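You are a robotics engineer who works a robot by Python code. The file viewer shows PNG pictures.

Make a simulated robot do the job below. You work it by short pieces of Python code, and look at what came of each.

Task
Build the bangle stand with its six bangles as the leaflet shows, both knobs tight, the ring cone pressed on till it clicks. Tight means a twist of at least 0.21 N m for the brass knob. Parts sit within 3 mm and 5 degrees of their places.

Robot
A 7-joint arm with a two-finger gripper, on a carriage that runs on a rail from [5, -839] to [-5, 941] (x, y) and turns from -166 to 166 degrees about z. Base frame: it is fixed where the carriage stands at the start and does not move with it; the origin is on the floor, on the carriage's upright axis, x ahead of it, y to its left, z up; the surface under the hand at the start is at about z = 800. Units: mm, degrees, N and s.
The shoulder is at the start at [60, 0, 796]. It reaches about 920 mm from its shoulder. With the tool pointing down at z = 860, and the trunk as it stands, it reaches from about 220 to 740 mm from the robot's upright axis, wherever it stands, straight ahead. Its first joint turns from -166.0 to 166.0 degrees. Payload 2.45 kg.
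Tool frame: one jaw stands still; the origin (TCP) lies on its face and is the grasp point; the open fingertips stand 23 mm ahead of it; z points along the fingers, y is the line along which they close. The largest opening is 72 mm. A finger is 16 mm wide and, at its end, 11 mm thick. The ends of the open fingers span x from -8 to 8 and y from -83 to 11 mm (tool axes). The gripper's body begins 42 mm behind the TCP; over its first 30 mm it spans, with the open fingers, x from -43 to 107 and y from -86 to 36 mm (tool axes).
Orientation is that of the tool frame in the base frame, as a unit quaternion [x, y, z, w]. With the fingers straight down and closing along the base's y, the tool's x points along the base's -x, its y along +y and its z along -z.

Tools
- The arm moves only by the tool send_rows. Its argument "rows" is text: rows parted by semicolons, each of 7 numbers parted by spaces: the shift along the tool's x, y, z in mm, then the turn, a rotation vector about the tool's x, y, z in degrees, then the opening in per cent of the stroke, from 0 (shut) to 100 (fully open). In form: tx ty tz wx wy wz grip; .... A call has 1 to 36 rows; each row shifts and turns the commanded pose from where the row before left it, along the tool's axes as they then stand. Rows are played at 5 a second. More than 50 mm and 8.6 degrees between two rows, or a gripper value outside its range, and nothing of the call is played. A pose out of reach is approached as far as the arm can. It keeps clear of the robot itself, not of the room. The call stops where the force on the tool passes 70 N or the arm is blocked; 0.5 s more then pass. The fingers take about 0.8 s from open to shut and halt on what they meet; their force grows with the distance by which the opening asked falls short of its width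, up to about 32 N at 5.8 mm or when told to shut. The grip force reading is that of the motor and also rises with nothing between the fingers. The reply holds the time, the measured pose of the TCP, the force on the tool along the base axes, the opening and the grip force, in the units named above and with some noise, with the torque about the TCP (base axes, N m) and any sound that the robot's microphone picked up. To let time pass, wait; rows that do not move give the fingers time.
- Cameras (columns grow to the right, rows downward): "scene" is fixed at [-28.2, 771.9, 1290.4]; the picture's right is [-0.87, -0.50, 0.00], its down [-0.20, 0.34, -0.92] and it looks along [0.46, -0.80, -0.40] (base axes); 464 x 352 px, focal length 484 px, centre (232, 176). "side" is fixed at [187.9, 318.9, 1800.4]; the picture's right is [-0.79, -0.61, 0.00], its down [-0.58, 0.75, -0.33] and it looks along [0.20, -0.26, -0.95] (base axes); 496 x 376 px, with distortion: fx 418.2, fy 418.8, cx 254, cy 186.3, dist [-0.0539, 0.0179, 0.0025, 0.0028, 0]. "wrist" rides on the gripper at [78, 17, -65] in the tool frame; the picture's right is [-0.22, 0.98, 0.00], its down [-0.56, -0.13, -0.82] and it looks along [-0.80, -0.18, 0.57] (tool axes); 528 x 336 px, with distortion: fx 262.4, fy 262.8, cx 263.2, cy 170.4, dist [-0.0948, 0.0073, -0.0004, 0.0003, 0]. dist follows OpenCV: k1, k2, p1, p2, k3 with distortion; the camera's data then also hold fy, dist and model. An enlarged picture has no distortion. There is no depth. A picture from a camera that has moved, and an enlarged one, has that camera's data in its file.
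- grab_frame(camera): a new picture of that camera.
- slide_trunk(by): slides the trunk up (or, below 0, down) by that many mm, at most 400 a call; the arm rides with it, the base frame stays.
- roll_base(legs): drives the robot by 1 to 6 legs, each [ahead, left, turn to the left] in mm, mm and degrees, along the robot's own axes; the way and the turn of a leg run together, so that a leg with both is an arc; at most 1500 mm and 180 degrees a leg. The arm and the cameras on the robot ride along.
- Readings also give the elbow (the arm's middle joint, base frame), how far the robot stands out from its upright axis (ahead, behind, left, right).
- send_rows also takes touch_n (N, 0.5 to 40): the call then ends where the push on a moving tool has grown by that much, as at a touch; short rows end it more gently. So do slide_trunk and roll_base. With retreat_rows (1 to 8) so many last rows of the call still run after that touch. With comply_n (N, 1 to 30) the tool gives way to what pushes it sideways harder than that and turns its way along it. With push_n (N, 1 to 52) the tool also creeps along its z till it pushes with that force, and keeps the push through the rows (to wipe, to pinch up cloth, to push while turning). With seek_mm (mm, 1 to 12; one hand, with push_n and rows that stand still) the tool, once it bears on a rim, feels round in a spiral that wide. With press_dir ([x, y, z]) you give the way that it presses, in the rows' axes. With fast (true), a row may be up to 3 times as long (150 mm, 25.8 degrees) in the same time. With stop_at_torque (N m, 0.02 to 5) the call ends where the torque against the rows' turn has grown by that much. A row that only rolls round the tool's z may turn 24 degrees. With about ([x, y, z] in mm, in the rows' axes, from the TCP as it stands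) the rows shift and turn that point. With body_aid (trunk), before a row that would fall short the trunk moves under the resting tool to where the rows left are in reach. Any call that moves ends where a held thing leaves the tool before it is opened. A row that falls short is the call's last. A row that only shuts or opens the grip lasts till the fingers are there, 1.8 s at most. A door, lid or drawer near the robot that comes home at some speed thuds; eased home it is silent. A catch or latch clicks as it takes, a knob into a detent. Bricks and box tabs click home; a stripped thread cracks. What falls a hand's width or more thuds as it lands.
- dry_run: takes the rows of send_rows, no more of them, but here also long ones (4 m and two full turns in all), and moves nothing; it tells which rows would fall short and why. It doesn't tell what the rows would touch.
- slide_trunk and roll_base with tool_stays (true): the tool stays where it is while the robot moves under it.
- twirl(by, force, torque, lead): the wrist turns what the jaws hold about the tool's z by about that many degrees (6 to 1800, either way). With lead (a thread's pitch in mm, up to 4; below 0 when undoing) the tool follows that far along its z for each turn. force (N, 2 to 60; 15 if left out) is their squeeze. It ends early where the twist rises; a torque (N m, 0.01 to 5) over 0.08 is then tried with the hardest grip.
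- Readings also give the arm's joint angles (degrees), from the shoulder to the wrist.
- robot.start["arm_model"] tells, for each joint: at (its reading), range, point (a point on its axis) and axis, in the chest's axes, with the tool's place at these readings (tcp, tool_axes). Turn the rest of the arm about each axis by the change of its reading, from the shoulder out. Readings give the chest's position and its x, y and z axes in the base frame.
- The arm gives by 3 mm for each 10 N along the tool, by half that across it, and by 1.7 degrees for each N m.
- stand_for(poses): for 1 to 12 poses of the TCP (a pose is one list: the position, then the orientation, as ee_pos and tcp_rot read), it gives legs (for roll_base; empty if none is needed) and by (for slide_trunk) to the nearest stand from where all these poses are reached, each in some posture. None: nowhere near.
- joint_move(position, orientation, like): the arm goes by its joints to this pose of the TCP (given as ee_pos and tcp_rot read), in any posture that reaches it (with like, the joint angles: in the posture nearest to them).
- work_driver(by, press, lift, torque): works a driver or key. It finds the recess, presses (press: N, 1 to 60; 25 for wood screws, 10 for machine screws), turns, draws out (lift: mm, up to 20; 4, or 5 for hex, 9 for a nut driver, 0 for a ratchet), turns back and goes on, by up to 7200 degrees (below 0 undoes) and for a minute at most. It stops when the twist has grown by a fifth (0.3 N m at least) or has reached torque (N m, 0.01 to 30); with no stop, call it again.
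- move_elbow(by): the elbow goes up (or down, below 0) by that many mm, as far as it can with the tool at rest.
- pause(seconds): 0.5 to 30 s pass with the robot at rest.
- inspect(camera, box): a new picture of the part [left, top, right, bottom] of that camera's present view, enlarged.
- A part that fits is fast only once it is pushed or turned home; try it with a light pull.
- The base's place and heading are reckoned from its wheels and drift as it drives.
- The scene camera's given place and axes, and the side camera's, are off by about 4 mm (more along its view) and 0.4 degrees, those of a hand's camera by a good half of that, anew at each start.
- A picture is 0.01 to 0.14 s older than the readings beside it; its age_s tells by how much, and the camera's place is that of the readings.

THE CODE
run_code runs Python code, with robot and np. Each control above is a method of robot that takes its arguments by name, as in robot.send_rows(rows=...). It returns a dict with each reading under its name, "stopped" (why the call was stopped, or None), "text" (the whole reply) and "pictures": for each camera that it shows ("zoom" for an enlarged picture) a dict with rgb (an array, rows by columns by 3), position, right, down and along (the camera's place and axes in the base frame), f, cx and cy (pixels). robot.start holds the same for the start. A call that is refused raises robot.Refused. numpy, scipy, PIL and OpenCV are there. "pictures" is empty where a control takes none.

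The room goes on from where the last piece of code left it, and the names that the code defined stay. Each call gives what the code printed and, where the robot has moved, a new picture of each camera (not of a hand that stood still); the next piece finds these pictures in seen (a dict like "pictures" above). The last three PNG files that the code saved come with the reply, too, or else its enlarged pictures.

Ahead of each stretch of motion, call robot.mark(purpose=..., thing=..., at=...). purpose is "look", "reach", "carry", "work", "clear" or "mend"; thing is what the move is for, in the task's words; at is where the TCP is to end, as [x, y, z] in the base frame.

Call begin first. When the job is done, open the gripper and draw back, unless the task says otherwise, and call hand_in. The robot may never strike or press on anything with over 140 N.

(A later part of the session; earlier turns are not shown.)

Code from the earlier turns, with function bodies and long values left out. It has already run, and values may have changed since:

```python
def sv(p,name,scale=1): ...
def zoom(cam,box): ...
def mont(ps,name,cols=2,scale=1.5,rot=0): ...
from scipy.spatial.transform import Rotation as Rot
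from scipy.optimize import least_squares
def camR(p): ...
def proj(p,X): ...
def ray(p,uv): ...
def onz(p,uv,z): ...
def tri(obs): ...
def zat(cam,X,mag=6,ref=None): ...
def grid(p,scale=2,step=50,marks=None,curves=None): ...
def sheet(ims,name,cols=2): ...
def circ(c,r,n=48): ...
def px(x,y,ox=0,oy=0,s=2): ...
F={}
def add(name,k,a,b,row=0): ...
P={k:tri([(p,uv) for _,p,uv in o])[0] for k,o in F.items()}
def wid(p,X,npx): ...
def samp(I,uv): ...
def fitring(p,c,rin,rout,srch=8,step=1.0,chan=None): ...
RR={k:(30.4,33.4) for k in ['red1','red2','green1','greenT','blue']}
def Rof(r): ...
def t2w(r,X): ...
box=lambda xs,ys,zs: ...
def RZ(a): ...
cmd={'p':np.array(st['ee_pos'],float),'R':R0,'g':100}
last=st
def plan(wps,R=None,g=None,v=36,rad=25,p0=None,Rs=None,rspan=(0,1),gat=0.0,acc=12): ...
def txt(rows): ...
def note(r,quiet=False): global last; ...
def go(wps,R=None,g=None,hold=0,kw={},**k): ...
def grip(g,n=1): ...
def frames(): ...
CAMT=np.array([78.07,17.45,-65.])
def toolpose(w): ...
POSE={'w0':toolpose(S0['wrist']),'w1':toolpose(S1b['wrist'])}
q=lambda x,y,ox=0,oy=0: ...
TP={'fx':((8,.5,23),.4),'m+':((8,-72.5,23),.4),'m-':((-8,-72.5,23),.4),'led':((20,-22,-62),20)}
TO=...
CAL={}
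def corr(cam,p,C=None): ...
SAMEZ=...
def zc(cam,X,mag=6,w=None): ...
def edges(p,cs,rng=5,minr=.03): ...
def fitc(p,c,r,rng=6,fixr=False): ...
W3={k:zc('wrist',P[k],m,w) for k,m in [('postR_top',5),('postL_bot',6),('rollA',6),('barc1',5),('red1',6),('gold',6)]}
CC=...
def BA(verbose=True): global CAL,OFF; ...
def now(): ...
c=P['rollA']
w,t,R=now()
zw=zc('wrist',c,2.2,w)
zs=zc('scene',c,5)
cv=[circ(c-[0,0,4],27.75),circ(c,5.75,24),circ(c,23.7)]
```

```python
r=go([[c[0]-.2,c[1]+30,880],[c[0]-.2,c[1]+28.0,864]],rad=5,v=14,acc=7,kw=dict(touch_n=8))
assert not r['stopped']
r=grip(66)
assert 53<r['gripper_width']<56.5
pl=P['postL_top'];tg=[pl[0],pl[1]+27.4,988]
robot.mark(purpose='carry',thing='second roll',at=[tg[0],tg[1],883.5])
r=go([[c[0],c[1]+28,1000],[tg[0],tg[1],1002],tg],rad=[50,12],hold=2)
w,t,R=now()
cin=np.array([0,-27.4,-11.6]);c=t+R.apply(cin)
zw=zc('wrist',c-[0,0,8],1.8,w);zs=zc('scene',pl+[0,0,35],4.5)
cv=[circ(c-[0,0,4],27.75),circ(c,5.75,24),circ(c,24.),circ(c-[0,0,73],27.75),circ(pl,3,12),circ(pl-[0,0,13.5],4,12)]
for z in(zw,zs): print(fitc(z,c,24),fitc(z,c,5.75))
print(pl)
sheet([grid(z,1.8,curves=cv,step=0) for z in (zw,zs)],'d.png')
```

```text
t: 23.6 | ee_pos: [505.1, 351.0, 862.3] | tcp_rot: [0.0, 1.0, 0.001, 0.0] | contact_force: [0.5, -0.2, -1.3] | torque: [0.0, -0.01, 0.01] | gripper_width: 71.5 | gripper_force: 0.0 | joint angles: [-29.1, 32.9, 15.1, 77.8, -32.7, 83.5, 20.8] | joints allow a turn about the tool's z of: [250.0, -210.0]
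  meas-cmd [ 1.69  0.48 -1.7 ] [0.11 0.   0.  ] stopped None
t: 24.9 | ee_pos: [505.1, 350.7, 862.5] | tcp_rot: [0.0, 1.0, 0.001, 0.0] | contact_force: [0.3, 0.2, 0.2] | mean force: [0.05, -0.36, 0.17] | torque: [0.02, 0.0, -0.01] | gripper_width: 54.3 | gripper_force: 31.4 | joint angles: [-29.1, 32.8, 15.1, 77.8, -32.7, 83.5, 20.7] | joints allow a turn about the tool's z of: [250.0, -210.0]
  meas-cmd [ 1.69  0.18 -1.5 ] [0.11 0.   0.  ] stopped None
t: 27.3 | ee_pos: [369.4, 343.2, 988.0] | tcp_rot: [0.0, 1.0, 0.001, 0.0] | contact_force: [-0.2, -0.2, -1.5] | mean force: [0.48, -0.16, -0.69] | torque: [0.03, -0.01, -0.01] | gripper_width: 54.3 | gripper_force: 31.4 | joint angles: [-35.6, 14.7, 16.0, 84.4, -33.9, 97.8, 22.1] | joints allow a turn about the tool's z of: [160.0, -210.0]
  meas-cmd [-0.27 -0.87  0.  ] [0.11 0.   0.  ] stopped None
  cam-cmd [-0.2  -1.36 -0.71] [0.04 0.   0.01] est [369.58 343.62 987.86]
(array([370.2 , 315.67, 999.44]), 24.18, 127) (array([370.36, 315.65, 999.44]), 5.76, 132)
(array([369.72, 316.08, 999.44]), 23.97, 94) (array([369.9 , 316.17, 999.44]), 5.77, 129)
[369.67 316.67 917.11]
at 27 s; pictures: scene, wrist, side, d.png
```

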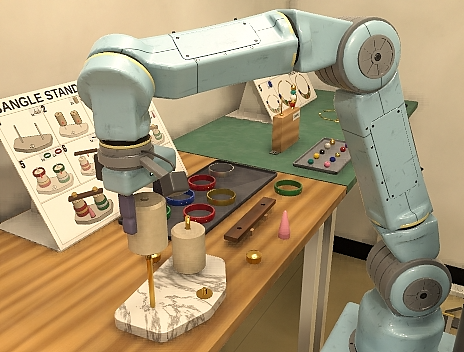

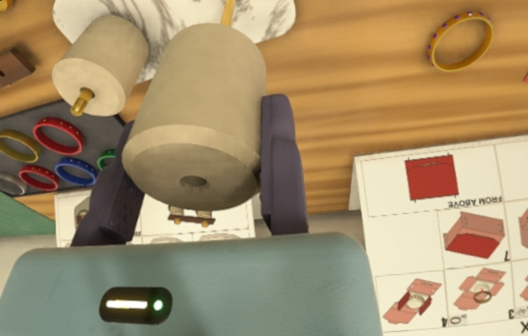

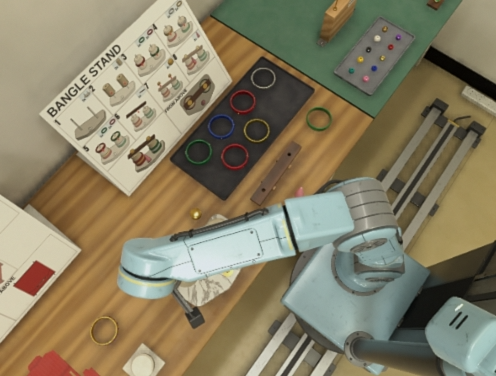

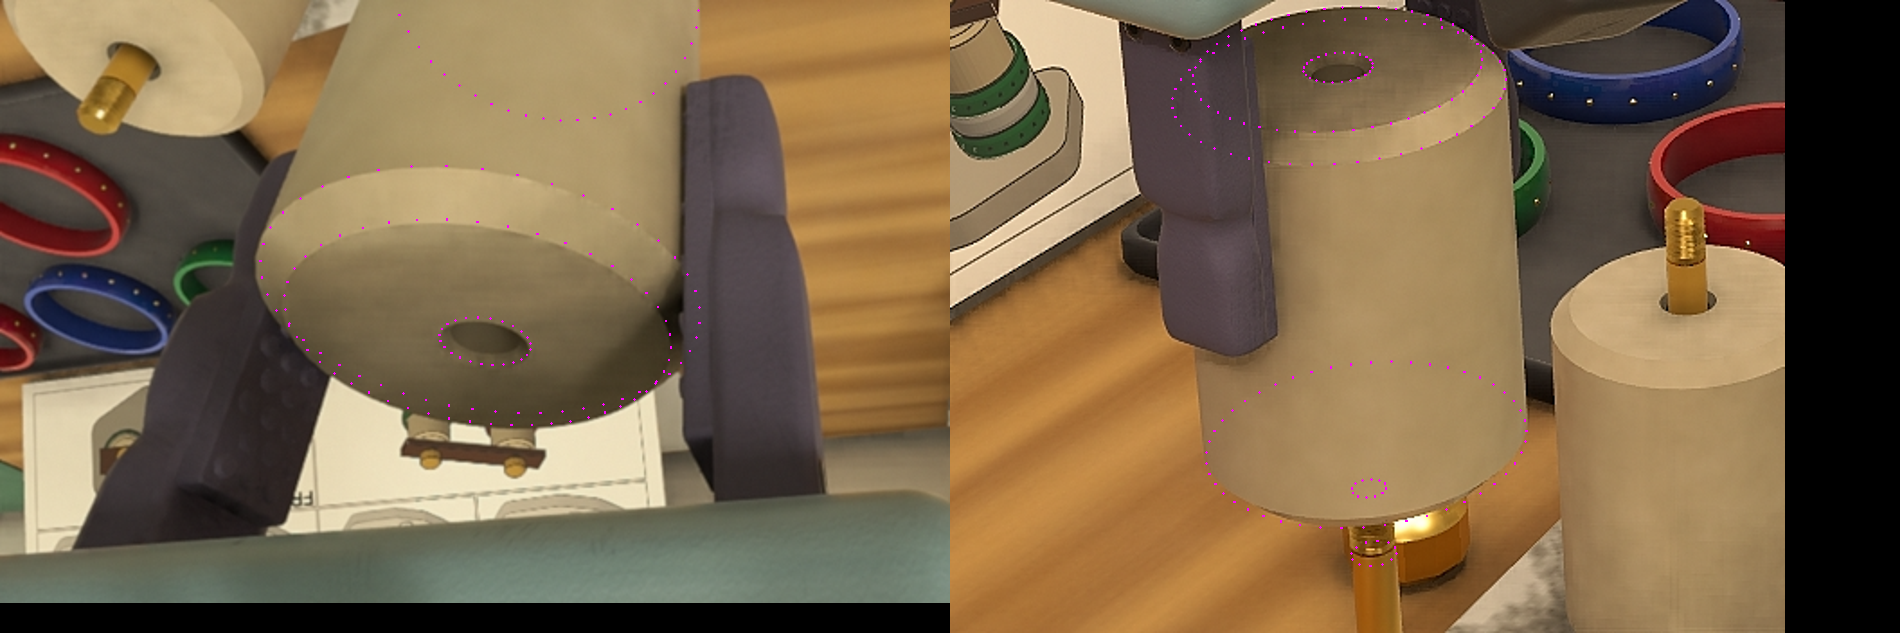

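```python
p=cmd['p']
r=go([[p[0],p[1]+.5,982],[p[0],p[1]+.4,882.5]],rad=2,v=10,acc=5,hold=2,kw=dict(touch_n=9))
w,t,R=now()
zs=zc('scene',pl-[0,0,55],3.6)
cv=[circ(pl*[1,1,0]+[0,0,894.9],24),circ(pl*[1,1,0]+[0,0,822.5],27.75)]
sheet([grid(zs,1.8,step=0,curves=cv)],'d.png',1)
```

```text
t: 32.1 | ee_pos: [371.2, 344.0, 881.9] | tcp_rot: [0.0, 1.0, 0.002, 0.0] | contact_force: [-0.8, -0.2, 4.0] | mean force: [0.05, -0.5, 3.26] | torque: [-0.02, 0.06, 0.01] | gripper_width: 54.3 | gripper_force: 30.6 | joint angles: [-35.5, 17.6, 15.8, 99.0, -26.4, 75.4, 31.8] | joints allow a turn about the tool's z of: [150.0, -230.0]
  meas-cmd [ 1.53 -0.47 -0.6 ] [0.23 0.   0.  ] stopped None
  cam-cmd [2.22 0.42 0.44] [ 0.01 -0.03 -0.06] est [370.42 344.46 882.47]
at 32 s; pictures: scene, wrist, side, d.png
```

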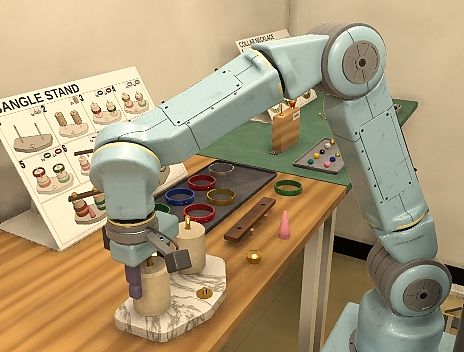

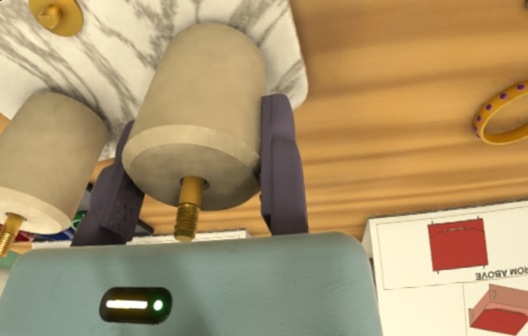

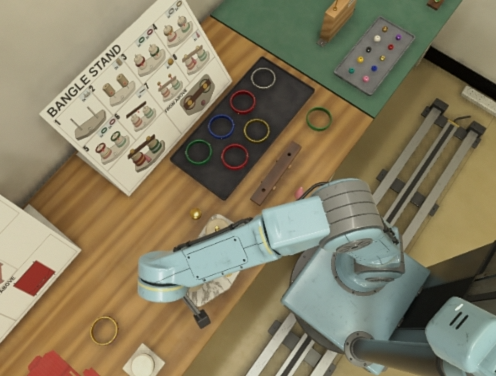

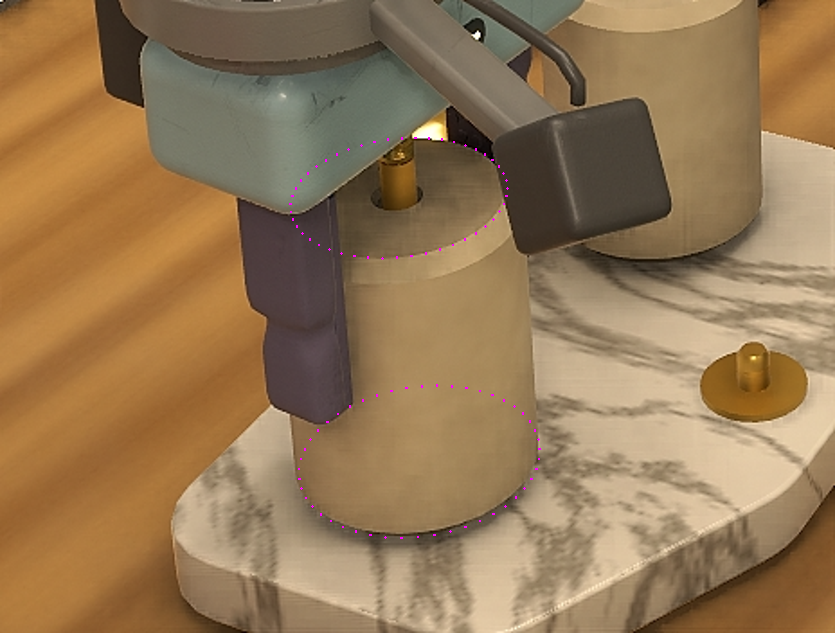

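```python
p=cmd['p'].copy()
robot.mark(purpose='clear',thing='second roll',at=[p[0],p[1]+4,955])
r=grip(92)
def lookring(k):
    w,t,R=now();c=P[k]
    zw=zc('wrist',c,2.0,w);zs=zc('scene',c,5)
    a=fitring(zw,c,*RR[k],srch=5);b=fitring(zs,c,*RR[k],srch=5)
    print('map',c,'\nwrist',a,'\nscene',b,'\nring-tcp',a[0]-t)
    cv=[circ(c,RR[k][0]),circ(c,RR[k][1])]
    sheet([grid(z,1.8,curves=cv,step=0) for z in (zw,zs)],'d.png')
    return a[0]-t
c=P['red1']
robot.mark(purpose='reach',thing='first red bangle',at=[c[0],c[1]+36,830.5])
r=go([[p[0],p[1]+4,893],[p[0],p[1]+4,968],[c[0],c[1]+36,955],[c[0],c[1]+36,851]],g=100,rad=[4,25,60],hold=2)
d=lookring('red1')
```

```text
t: 33.1 | ee_pos: [371.2, 344.1, 881.9] | tcp_rot: [0.0, 1.0, 0.002, 0.0] | contact_force: [0.1, 0.2, -0.3] | mean force: [0.14, -0.12, 0.18] | torque: [-0.05, -0.02, -0.01] | gripper_width: 66.4 | gripper_force: 0.1 | joint angles: [-35.5, 17.6, 15.8, 99.1, -26.4, 75.4, 31.8] | joints allow a turn about the tool's z of: [150.0, -230.0]
  meas-cmd [ 1.53 -0.37 -0.6 ] [0.23 0.   0.  ] stopped None
t: 36.9 | ee_pos: [485.3, 52.9, 848.9] | tcp_rot: [0.0, 1.0, 0.002, 0.0] | contact_force: [-0.2, 1.0, 0.2] | mean force: [0.02, -0.09, 0.1] | torque: [0.02, 0.01, 0.03] | gripper_width: 72.0 | gripper_force: 0.1 | joint angles: [-6.4, 14.5, 0.7, 109.3, -18.1, 65.9, -10.8] | joints allow a turn about the tool's z of: [310.0, -170.0]
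  meas-cmd [-0.1   1.22 -2.1 ] [0.23 0.   0.  ] stopped None
  cam-cmd [ 0.86  0.73 -2.95] [ 0.13  0.08 -0.07] est [485.55  52.07 849.99]
map [485.4   15.68 818.01] 
wrist (array([485.86,  15.44, 818.01]), np.float64(-0.029217716596057777), np.float64(1.2264346218802338)) 
scene (array([485.34,  15.53, 818.01]), np.float64(-0.20778494707954642), np.float64(0.6271124867214201)) 
ring-tcp [  0.31 -36.62 -31.99]
at 37 s; pictures: scene, wrist, side, d.png
```

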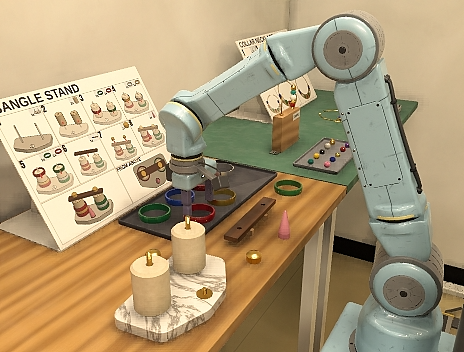

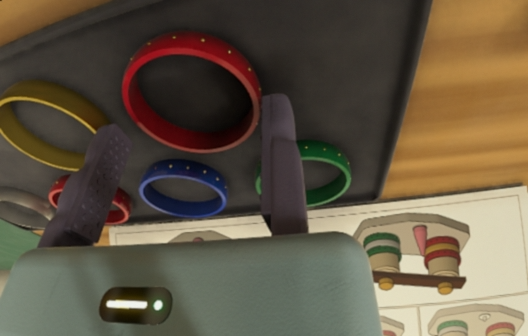

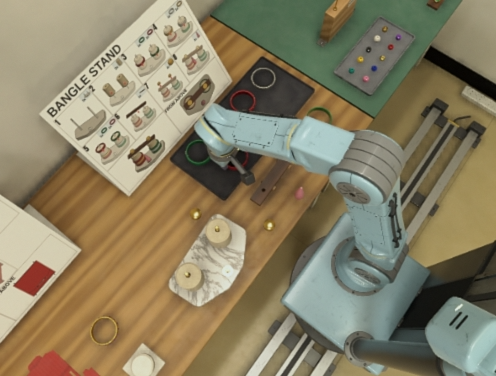

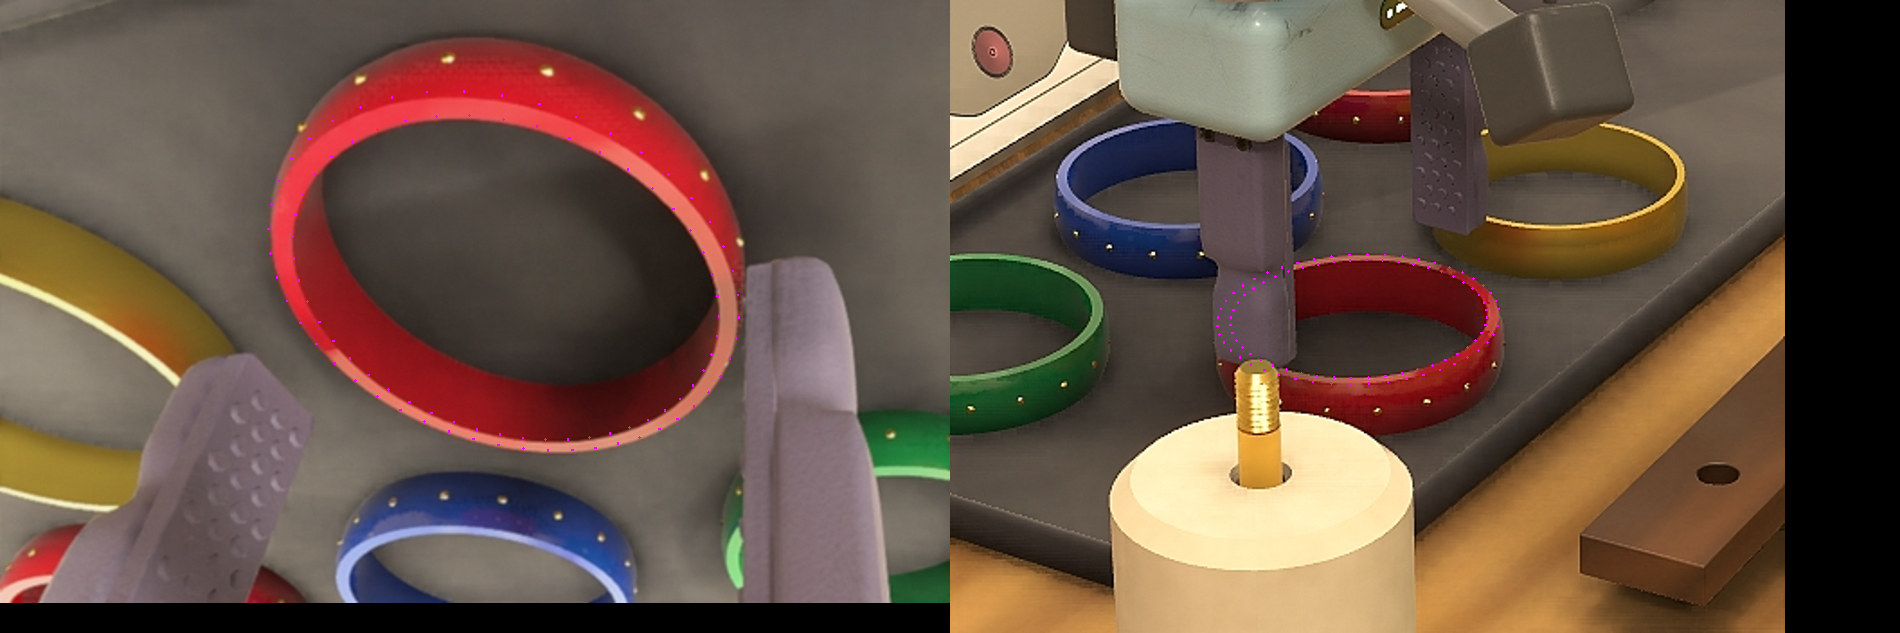

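```python
def pickring(d,g,yo=35.8):
    p=cmd['p'].copy();e=p+[d[0],d[1]+yo,d[2]+11.8]
    r=go([[e[0],e[1],p[2]-6],e],rad=3,v=8,acc=5,kw=dict(touch_n=5))
    assert not r['stopped']
    r=grip(g)
    assert r['gripper_width']>63 and r['gripper_force']>6
def carryring(post,name,ro,via=None):
    p=cmd['p'].copy();c=P[post];tg=[c[0],c[1]+ro,930]
    robot.mark(purpose='carry',thing=name,at=[tg[0],tg[1],879])
    r=go([[p[0],p[1],965],[tg[0],tg[1],968],tg],rad=[60,16],hold=2)
def heldring(k,post,ro):
    w,t,R=now();c=t+R.apply([0,-ro,11.8])
    zw=zc('wrist',c-[0,0,4],1.7,w);zs=zc('scene',c-[0,0,10],4)
    a=fitring(zw,c,*RR[k],srch=3);b=fitring(zs,c,*RR[k],srch=3)
    top=P[post]*[1,1,0]+[0,0,894.9]
    print('post',P[post],'\nring wrist',a,'\nring scene',b,'\nroll wrist',fitc(zw,top,24),'post wrist',fitc(zw,P[post],2.9),'\nroll scene',fitc(zs,top,24))
    cv=[circ(c,RR[k][0]),circ(c,RR[k][1]),circ(top,24),circ(P[post],2.9,12)]
    sheet([grid(z,1.8,curves=cv,step=0) for z in (zw,zs)],'d.png')
pickring(d,89)
p=cmd['p'].copy();c=P['postL_top'];tg=[c[0],c[1]+34,950]
robot.mark(purpose='carry',thing='first red bangle',at=[tg[0],tg[1],879])
r=go([[p[0],p[1],968],[tg[0],tg[1],968],tg],rad=[60,16],hold=2)
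heldring('red1','postL_top',34)
```

```text
t: 38.1 | ee_pos: [486.5, 51.7, 830.0] | tcp_rot: [-0.001, 1.0, 0.002, 0.0] | contact_force: [-0.5, 0.7, 0.5] | torque: [-0.02, -0.01, 0.0] | gripper_width: 72.0 | gripper_force: 0.1 | joint angles: [-6.3, 15.8, 0.7, 111.4, -16.8, 61.9, -9.7] | joints allow a turn about the tool's z of: [310.0, -200.0]
  meas-cmd [ 0.79  0.85 -0.81] [0.23 0.   0.11] stopped None
t: 39.0 | ee_pos: [487.0, 51.8, 830.2] | tcp_rot: [0.0, 1.0, 0.001, 0.0] | contact_force: [-0.5, -0.7, 3.6] | mean force: [0.07, -0.34, 0.6] | torque: [-0.02, 0.01, -0.01] | gripper_width: 67.1 | gripper_force: 15.6 | joint angles: [-6.3, 15.9, 0.6, 111.2, -16.9, 62.0, -9.5] | joints allow a turn about the tool's z of: [310.0, -200.0]
  meas-cmd [ 1.29  0.95 -0.61] [0.11 0.   0.  ] stopped None
t: 42.5 | ee_pos: [369.2, 349.8, 950.8] | tcp_rot: [0.0, 1.0, 0.002, 0.0] | contact_force: [0.9, -0.5, -0.2] | mean force: [-0.45, 0.24, -0.37] | torque: [-0.02, -0.01, 0.02] | gripper_width: 67.1 | gripper_force: 15.1 | joint angles: [-35.6, 15.8, 16.8, 89.4, -31.1, 89.8, 26.5] | joints allow a turn about the tool's z of: [150.0, -210.0]
  meas-cmd [-0.47 -0.87  0.8 ] [0.23 0.   0.  ] stopped None
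  cam-cmd [ 0.12 -0.35  0.14] [ 0.05 -0.04 -0.06] est [369.6  350.43 950.19]
post [369.67 316.67 917.11] 
ring wrist (array([372.62, 317.76, 938.36]), np.float64(-0.251394142717992), np.float64(0.22773420304280761)) 
ring scene (array([370.8 , 315.08, 938.36]), np.float64(-1.572121528651727), np.float64(0.2522043642931066)) 
roll wrist (array([370.83, 316.61, 894.9 ]), 23.95, 80) post wrist (array([370.36, 316.67, 917.11]), 3.0, 93) 
roll scene (array([370.22, 316.37, 894.9 ]), 24.0, 77)
at 43 s; pictures: scene, wrist, side, d.png
```

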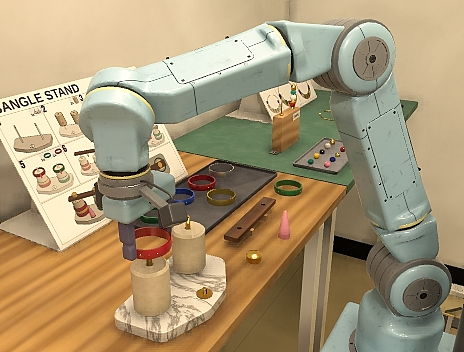

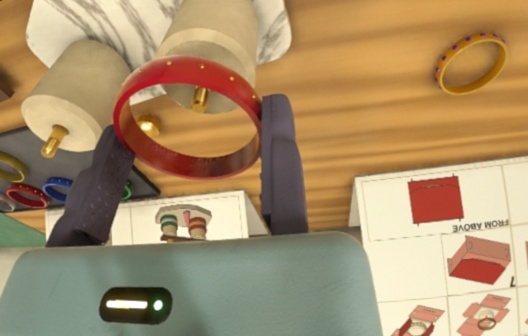

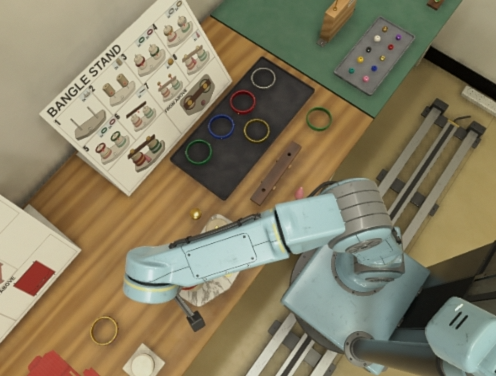

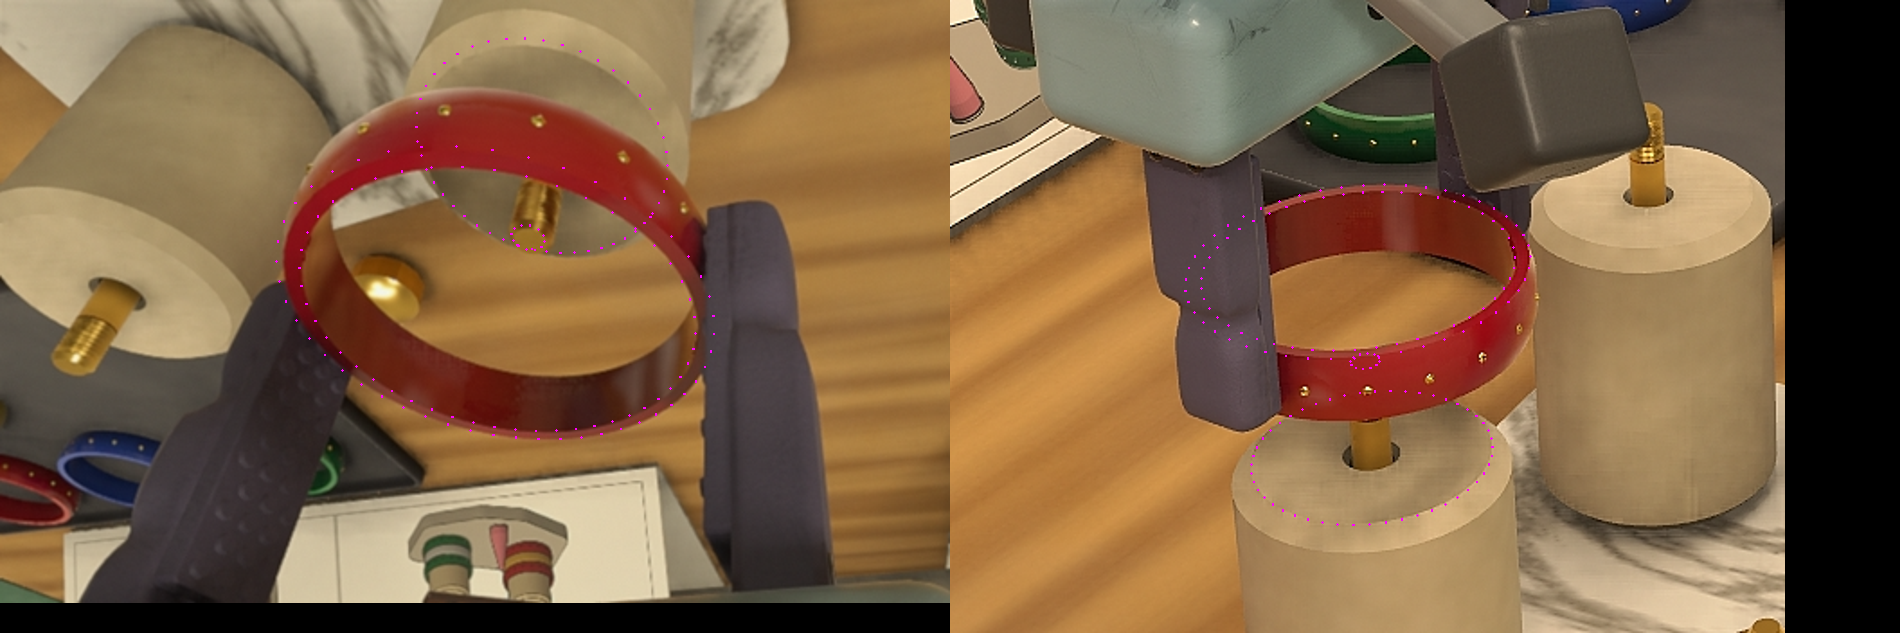

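```python
def lowerring(dx,dy,z=877.8):
    p=cmd['p'].copy()
    r=go([[p[0]+dx,p[1]+dy,926],[p[0]+dx,p[1]+dy,z]],rad=3,v=10,acc=5,kw=dict(touch_n=5))
    assert not r['stopped']
def leave_to(k,name,prev,yo=35.8):
    p=cmd['p'].copy();c=P[k]
    robot.mark(purpose='clear',thing=prev,at=[p[0],p[1]+2,955])
    r=grip(100)
    robot.mark(purpose='reach',thing=name,at=[c[0],c[1]+yo,c[2]+12])
    r=go([[p[0],p[1]+2,p[2]+4],[p[0],p[1]+2,968],[c[0],c[1]+yo,955],[c[0],c[1]+yo,c[2]+33]],g=100,rad=[1,25,60],hold=2)
def stand(name='e.png'):
    zs=zc('scene',(376,259,860),3);zd=zc('side',(376,259,860),4.5)
    sheet([grid(z,1.8,step=0) for z in (zs,zd)],name)
lowerring(.7,.1)
leave_to('green1','first green bangle','first red bangle')
d=lookring('green1');stand()
```

```text
t: 45.9 | ee_pos: [370.2, 350.4, 877.8] | tcp_rot: [0.0, 1.0, 0.002, 0.0] | contact_force: [-1.1, -0.2, -0.2] | torque: [0.03, -0.02, 0.01] | gripper_width: 67.1 | gripper_force: 15.1 | joint angles: [-35.7, 18.5, 16.5, 98.8, -26.7, 74.9, 33.0] | joints allow a turn about the tool's z of: [150.0, -230.0]
  meas-cmd [-0.17 -0.37  0.  ] [0.23 0.   0.  ] stopped None
t: 46.5 | ee_pos: [370.3, 350.5, 877.7] | tcp_rot: [0.0, 1.0, 0.002, 0.0] | contact_force: [0.4, -0.4, 0.6] | mean force: [-0.24, -0.11, -0.23] | torque: [0.0, 0.05, 0.05] | gripper_width: 71.9 | gripper_force: 0.0 | joint angles: [-35.7, 18.5, 16.5, 98.8, -26.7, 74.9, 33.0] | joints allow a turn about the tool's z of: [150.0, -230.0]
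  meas-cmd [-0.07 -0.27 -0.1 ] [0.23 0.   0.  ] stopped None
t: 50.2 | ee_pos: [568.5, 100.7, 849.1] | tcp_rot: [0.0, 1.0, 0.002, 0.0] | contact_force: [-0.4, 0.9, 0.2] | mean force: [0.21, -0.22, -0.56] | torque: [0.04, 0.0, -0.01] | gripper_width: 71.9 | gripper_force: 0.0 | joint angles: [-7.1, 26.0, 5.8, 91.0, -23.5, 74.5, -7.3] | joints allow a turn about the tool's z of: [290.0, -190.0]
  meas-cmd [ 1.26  2.74 -1.91] [0.23 0.   0.  ] stopped None
  cam-cmd [-0.88  3.22 -0.35] [ 0.11  0.07 -0.07] est [567.32  99.15 850.56]
map [567.24  62.16 818.01] 
wrist (array([566.85,  61.6 , 818.01]), np.float64(-0.20478963829552843), np.float64(1.2899737832943248)) 
scene (array([567.39,  61.96, 818.01]), np.float64(-0.12187279516029476), np.float64(0.7612762470209609)) 
ring-tcp [ -0.47 -37.55 -32.55]
at 50 s; pictures: scene, wrist, side, d.png, e.png
```

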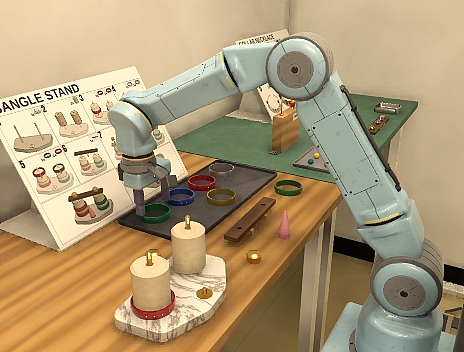

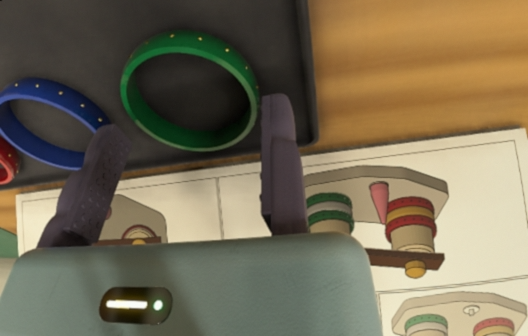

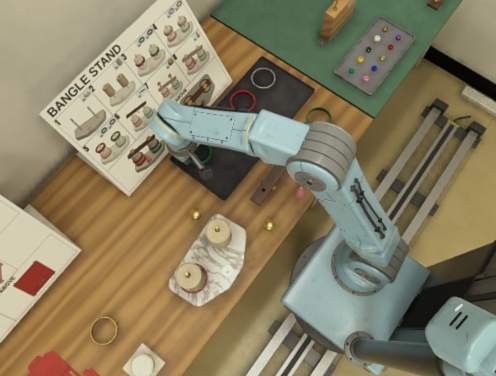

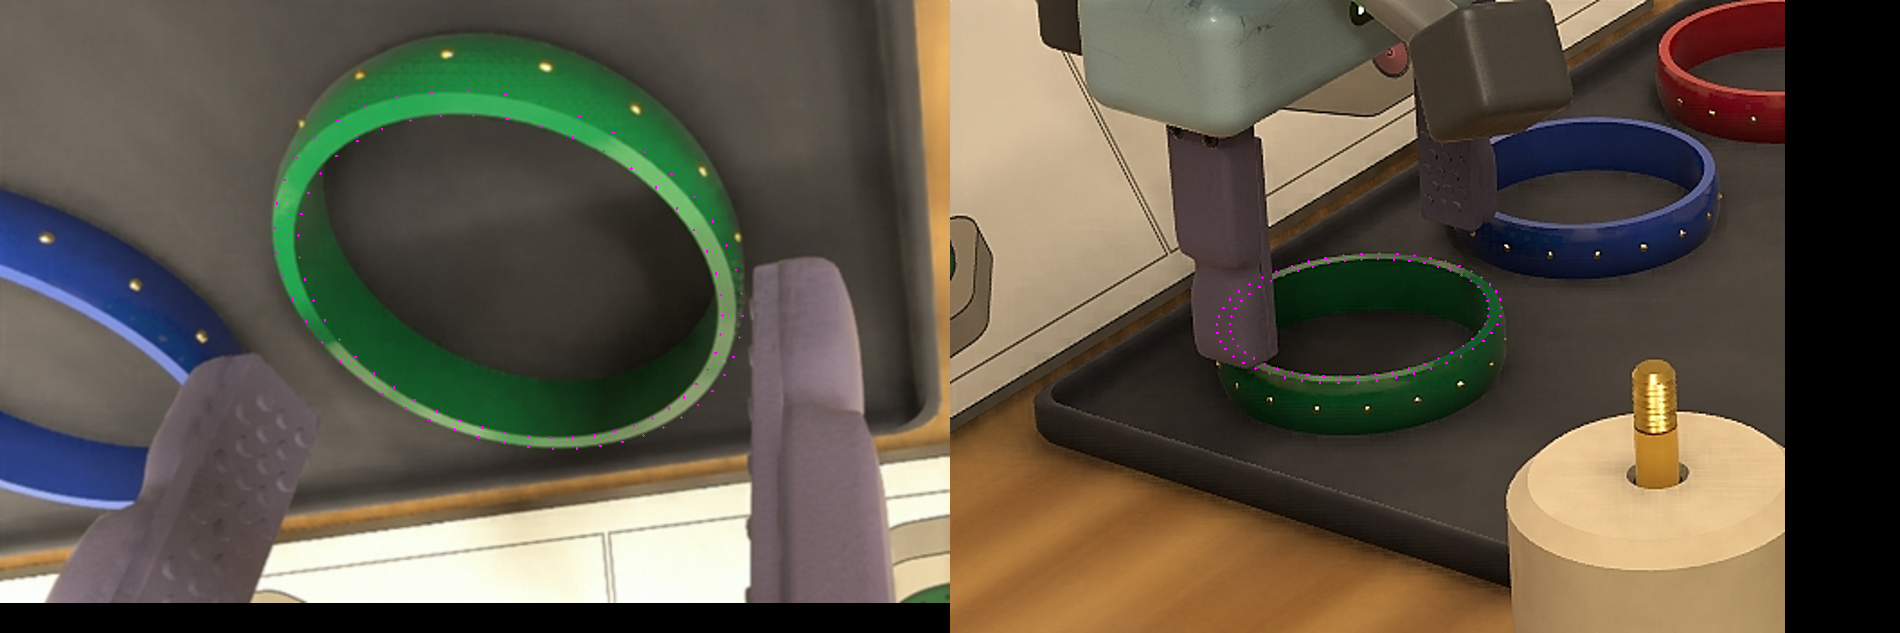

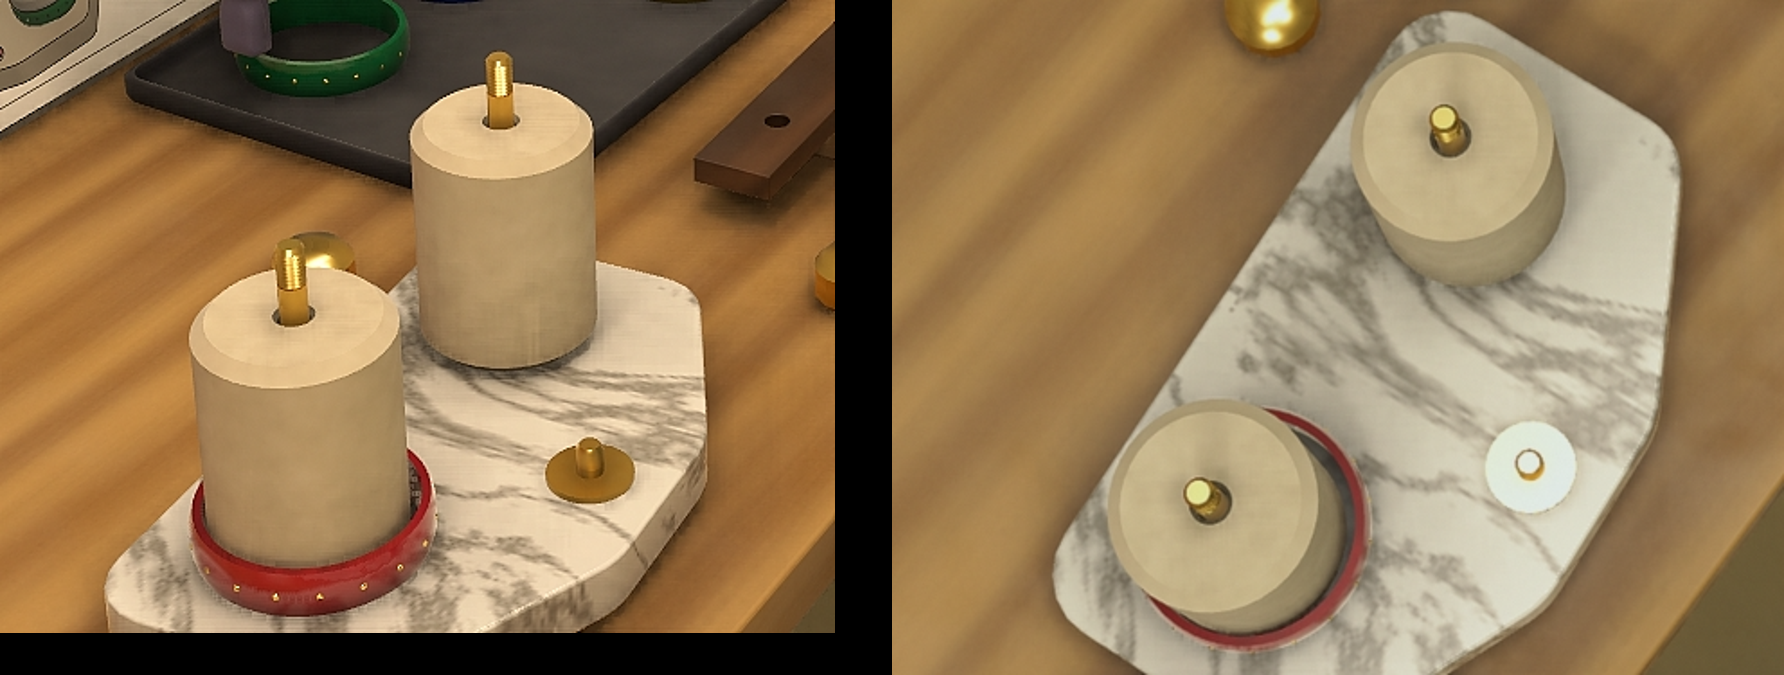

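```python
def ringon(post,z,k):
    c=P[post]*[1,1,0]+[0,0,z];ims=[]
    for cam in('side','scene'):
        zz_=zc(cam,c,6);best=None
        for dx in(-2,0,2):
            for dy in(-2,0,2):
                f=fitc(zz_,c+[dx,dy,0],30.35,rng=5,fixr=True)
                if best is None or f[2]>best[2]: best=f
        print(cam,best,'offset',best[0]-c)
        ims.append(grid(zz_,1.8,step=0,curves=[circ(best[0],30.35,72),circ(best[0],RR[k][1],72)]))
    sheet(ims,'e.png')
ringon('postL_top',833.8,'red1')
for k in('postL_top','postR_top'):
    z_=zc('side',P[k]);print(P[k],fitc(z_,P[k],3),fitc(z_,P[k]*[1,1,0]+[0,0,894.9],24))
```

```text
side (array([371.04, 314.66, 833.8 ]), 30.35, 41) offset [ 1.37 -2.01  0.  ]
scene (array([369.87, 315.03, 833.8 ]), 30.35, 73) offset [ 0.2  -1.64  0.  ]
[369.67 316.67 917.11] (array([369.71, 316.61, 917.11]), 3.08, 160) (array([370.02, 316.63, 894.9 ]), 24.01, 119)
[382.23 201.15 917.14] (array([382.22, 201.21, 917.14]), 3.05, 156) (array([382.27, 201.23, 894.9 ]), 23.99, 122)
at 50 s; pictures: e.png
```

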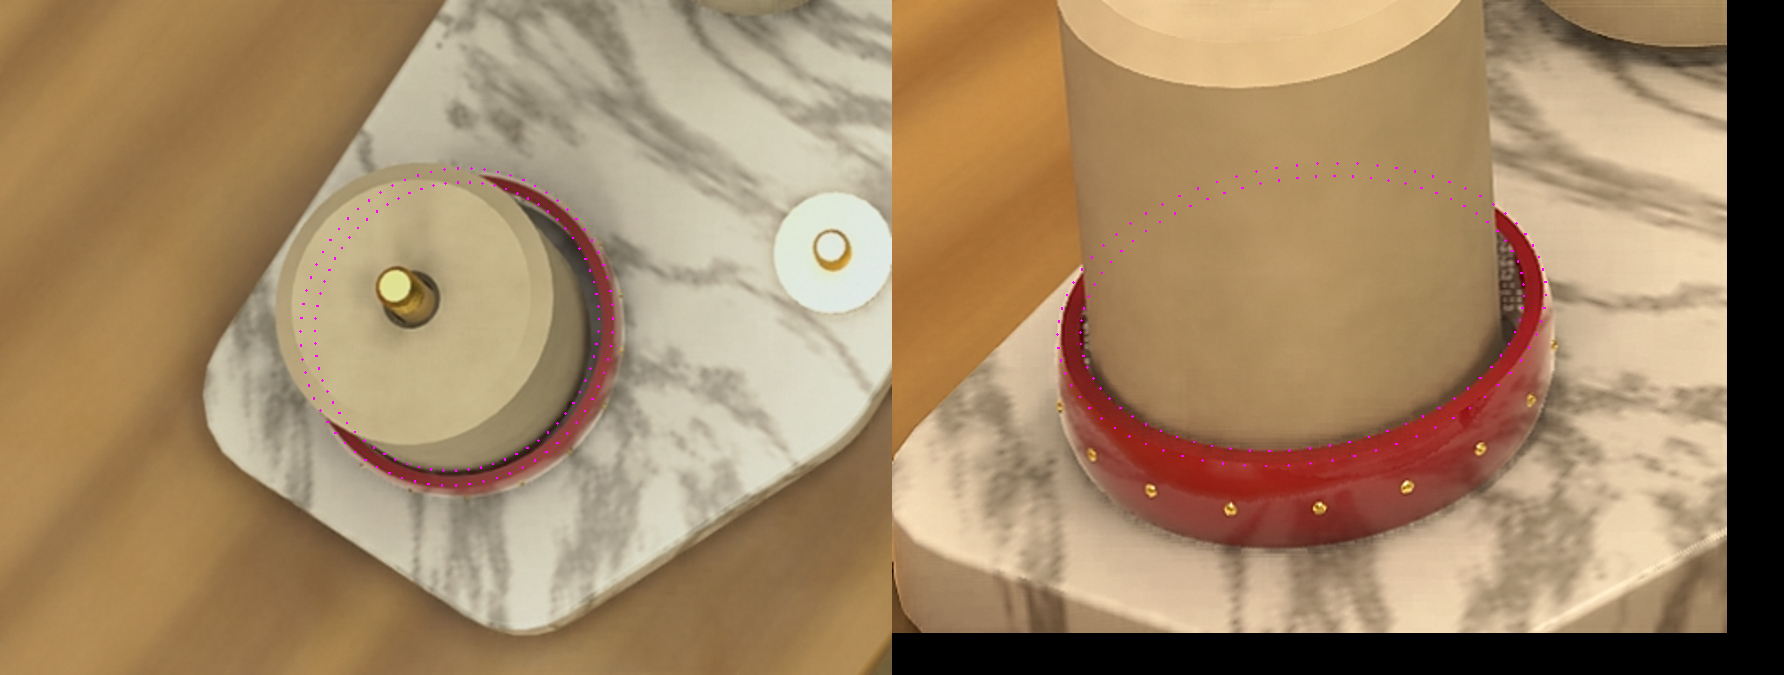

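```python
def carryring(post,name,ro,by):
    p=cmd['p'].copy();c=P[post];tg=[c[0]+.3,c[1]+ro+by,950]
    robot.mark(purpose='carry',thing=name,at=[tg[0],tg[1],878])
    r=go([[p[0],p[1],968],[tg[0],tg[1],968],tg],rad=[60,16],hold=2)
def heldring(k,post,ro):
    w,t,R=now();c=t+R.apply([0,-ro,11.8])
    zw=zc('wrist',c-[0,0,4],1.7,w);zs=zc('scene',c-[0,0,10],4)
    top=P[post]*[1,1,0]+[0,0,894.9]
    print('post',P[post],'\nring wrist',fitc(zw,c,30.35,4),'\nring scene',fitc(zs,c,30.35,3),'\nroll wrist',fitc(zw,top,24),'post wrist',fitc(zw,P[post],3),'\nroll scene',fitc(zs,top,24))
    cv=[circ(c,RR[k][0]),circ(c,RR[k][1]),circ(top,24),circ(P[post],3,12)]
    sheet([grid(z,1.8,curves=cv,step=0) for z in (zw,zs)],'d.png')
pickring(d,89)
carryring('postR_top','first green bangle',34,.8)
heldring('green1','postR_top',33.8)
```

```text
t: 51.6 | ee_pos: [566.4, 96.9, 829.8] | tcp_rot: [0.0, 1.0, 0.002, 0.0] | contact_force: [-0.6, 0.2, 0.5] | torque: [0.0, 0.01, -0.02] | gripper_width: 71.9 | gripper_force: 0.1 | joint angles: [-6.8, 26.9, 5.7, 93.3, -22.3, 70.5, -6.1] | joints allow a turn about the tool's z of: [290.0, -190.0]
  meas-cmd [-0.38  0.69 -0.47] [0.23 0.   0.  ] stopped None
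t: 52.1 | ee_pos: [566.4, 96.8, 829.8] | tcp_rot: [0.0, 1.0, 0.001, 0.0] | contact_force: [0.6, -0.3, -0.5] | mean force: [-0.17, -0.05, -0.28] | torque: [-0.01, 0.01, 0.02] | gripper_width: 67.2 | gripper_force: 18.3 | joint angles: [-6.8, 26.9, 5.7, 93.3, -22.4, 70.5, -6.1] | joints allow a turn about the tool's z of: [290.0, -190.0]
  meas-cmd [-0.38  0.59 -0.47] [0.11 0.   0.  ] stopped None
t: 55.0 | ee_pos: [380.9, 236.9, 949.1] | tcp_rot: [0.0, 1.0, 0.002, 0.0] | contact_force: [-0.4, -0.6, 0.2] | mean force: [-0.03, -0.02, -0.36] | torque: [0.01, 0.04, -0.02] | gripper_width: 67.2 | gripper_force: 18.1 | joint angles: [-23.9, 6.1, 13.7, 102.3, -26.1, 85.2, 13.4] | joints allow a turn about the tool's z of: [160.0, -190.0]
  meas-cmd [-1.63  0.95 -0.9 ] [0.23 0.   0.  ] stopped None
  cam-cmd [-0.97  2.31 -1.24] [ 0.07  0.09 -0.05] est [382.01 236.6  949.57]
post [382.23 201.15 917.14] 
ring wrist (array([381.69, 203.06, 937.73]), 30.33, 141) 
ring scene (array([380.21, 204.73, 937.73]), 30.38, 62) 
roll wrist (array([383.69, 199.9 , 894.9 ]), 24.24, 61) post wrist (array([383.61, 199.97, 917.14]), 3.0, 123) 
roll scene (array([382.4 , 200.97, 894.9 ]), 23.98, 96)
at 55 s; pictures: scene, wrist, side, d.png
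```

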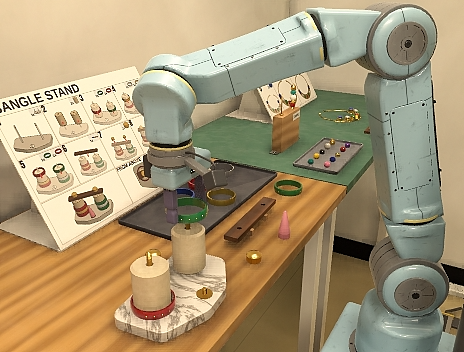

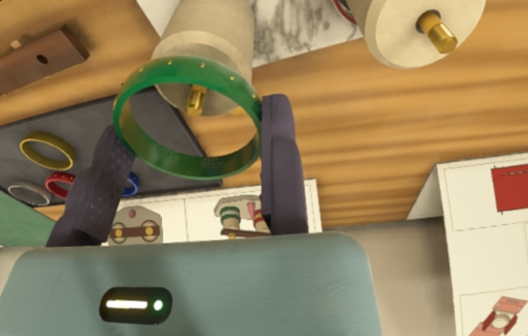

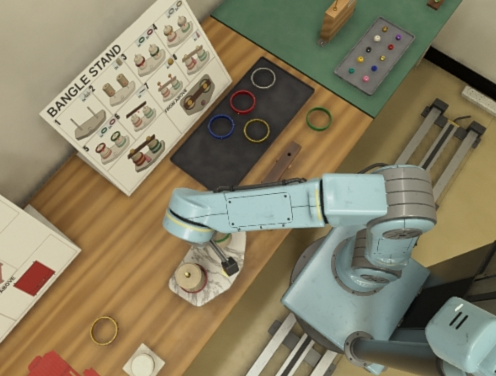

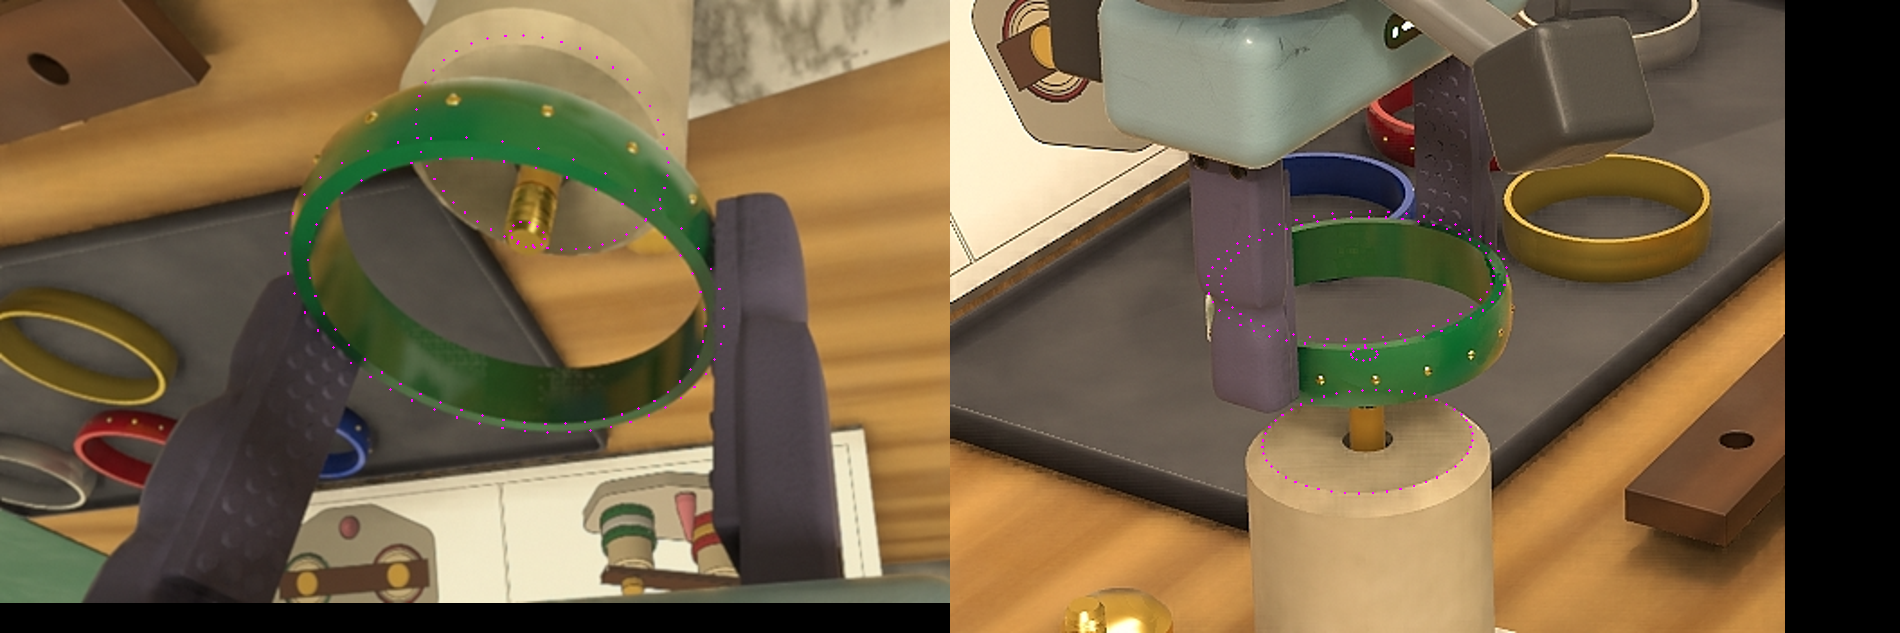

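```python
cmd['p']=np.array([380.8,237.7,949.4])
lowerring(1.9,-1.9)
leave_to('gold','gold bangle','first green bangle',yo=35.3)
d=lookring('gold');ringon('postR_top',833.8,'green1')
```

```text
t: 58.3 | ee_pos: [385.0, 235.4, 878.1] | tcp_rot: [-0.001, 1.0, 0.002, 0.0] | contact_force: [0.2, -0.5, -0.7] | torque: [0.0, 0.0, 0.01] | gripper_width: 67.2 | gripper_force: 18.3 | joint angles: [-24.0, 9.3, 13.5, 111.3, -21.8, 70.1, 19.3] | joints allow a turn about the tool's z of: [160.0, -200.0]
  meas-cmd [ 2.3 -0.4  0.3] [0.23 0.   0.11] stopped None
t: 58.9 | ee_pos: [385.0, 235.4, 878.0] | tcp_rot: [-0.001, 1.0, 0.002, 0.0] | contact_force: [0.4, -1.1, 0.9] | mean force: [0.05, 0.02, -0.01] | torque: [0.0, -0.01, 0.0] | gripper_width: 72.2 | gripper_force: 0.0 | joint angles: [-24.0, 9.3, 13.5, 111.3, -21.8, 70.1, 19.3] | joints allow a turn about the tool's z of: [160.0, -200.0]
  meas-cmd [ 2.3 -0.4  0.2] [0.23 0.   0.11] stopped None
t: 62.5 | ee_pos: [487.4, -42.9, 852.0] | tcp_rot: [-0.001, 1.0, 0.002, 0.0] | contact_force: [0.2, 0.5, -0.4] | mean force: [0.01, 0.16, 0.21] | torque: [0.01, -0.02, 0.04] | gripper_width: 72.2 | gripper_force: 0.1 | joint angles: [2.1, 14.5, -4.3, 108.7, -16.9, 66.7, -25.2] | joints allow a turn about the tool's z of: [320.0, -160.0]
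  meas-cmd [ 1.54 -1.74  0.97] [0.23 0.   0.11] stopped None
  cam-cmd [ 1.65 -1.24  1.42] [0.17 0.07 0.04] est [486.49 -41.76 851.51]
map [485.86 -76.46 818.03] 
wrist (array([483.53, -75.02, 818.03]), np.float64(-0.5193406777852622), np.float64(1.646516519916711)) 
scene (array([486.07, -76.45, 818.03]), np.float64(-0.009092461633098072), np.float64(0.9591647440290634)) 
ring-tcp [ -2.97 -33.26 -33.48]
side (array([382.99, 199.24, 833.8 ]), 30.35, 40) offset [ 0.76 -1.91  0.  ]
scene (array([381.72, 201.65, 833.8 ]), 30.35, 79) offset [-0.51  0.5   0.  ]
at 63 s; pictures: scene, wrist, side, d.png, e.png
```

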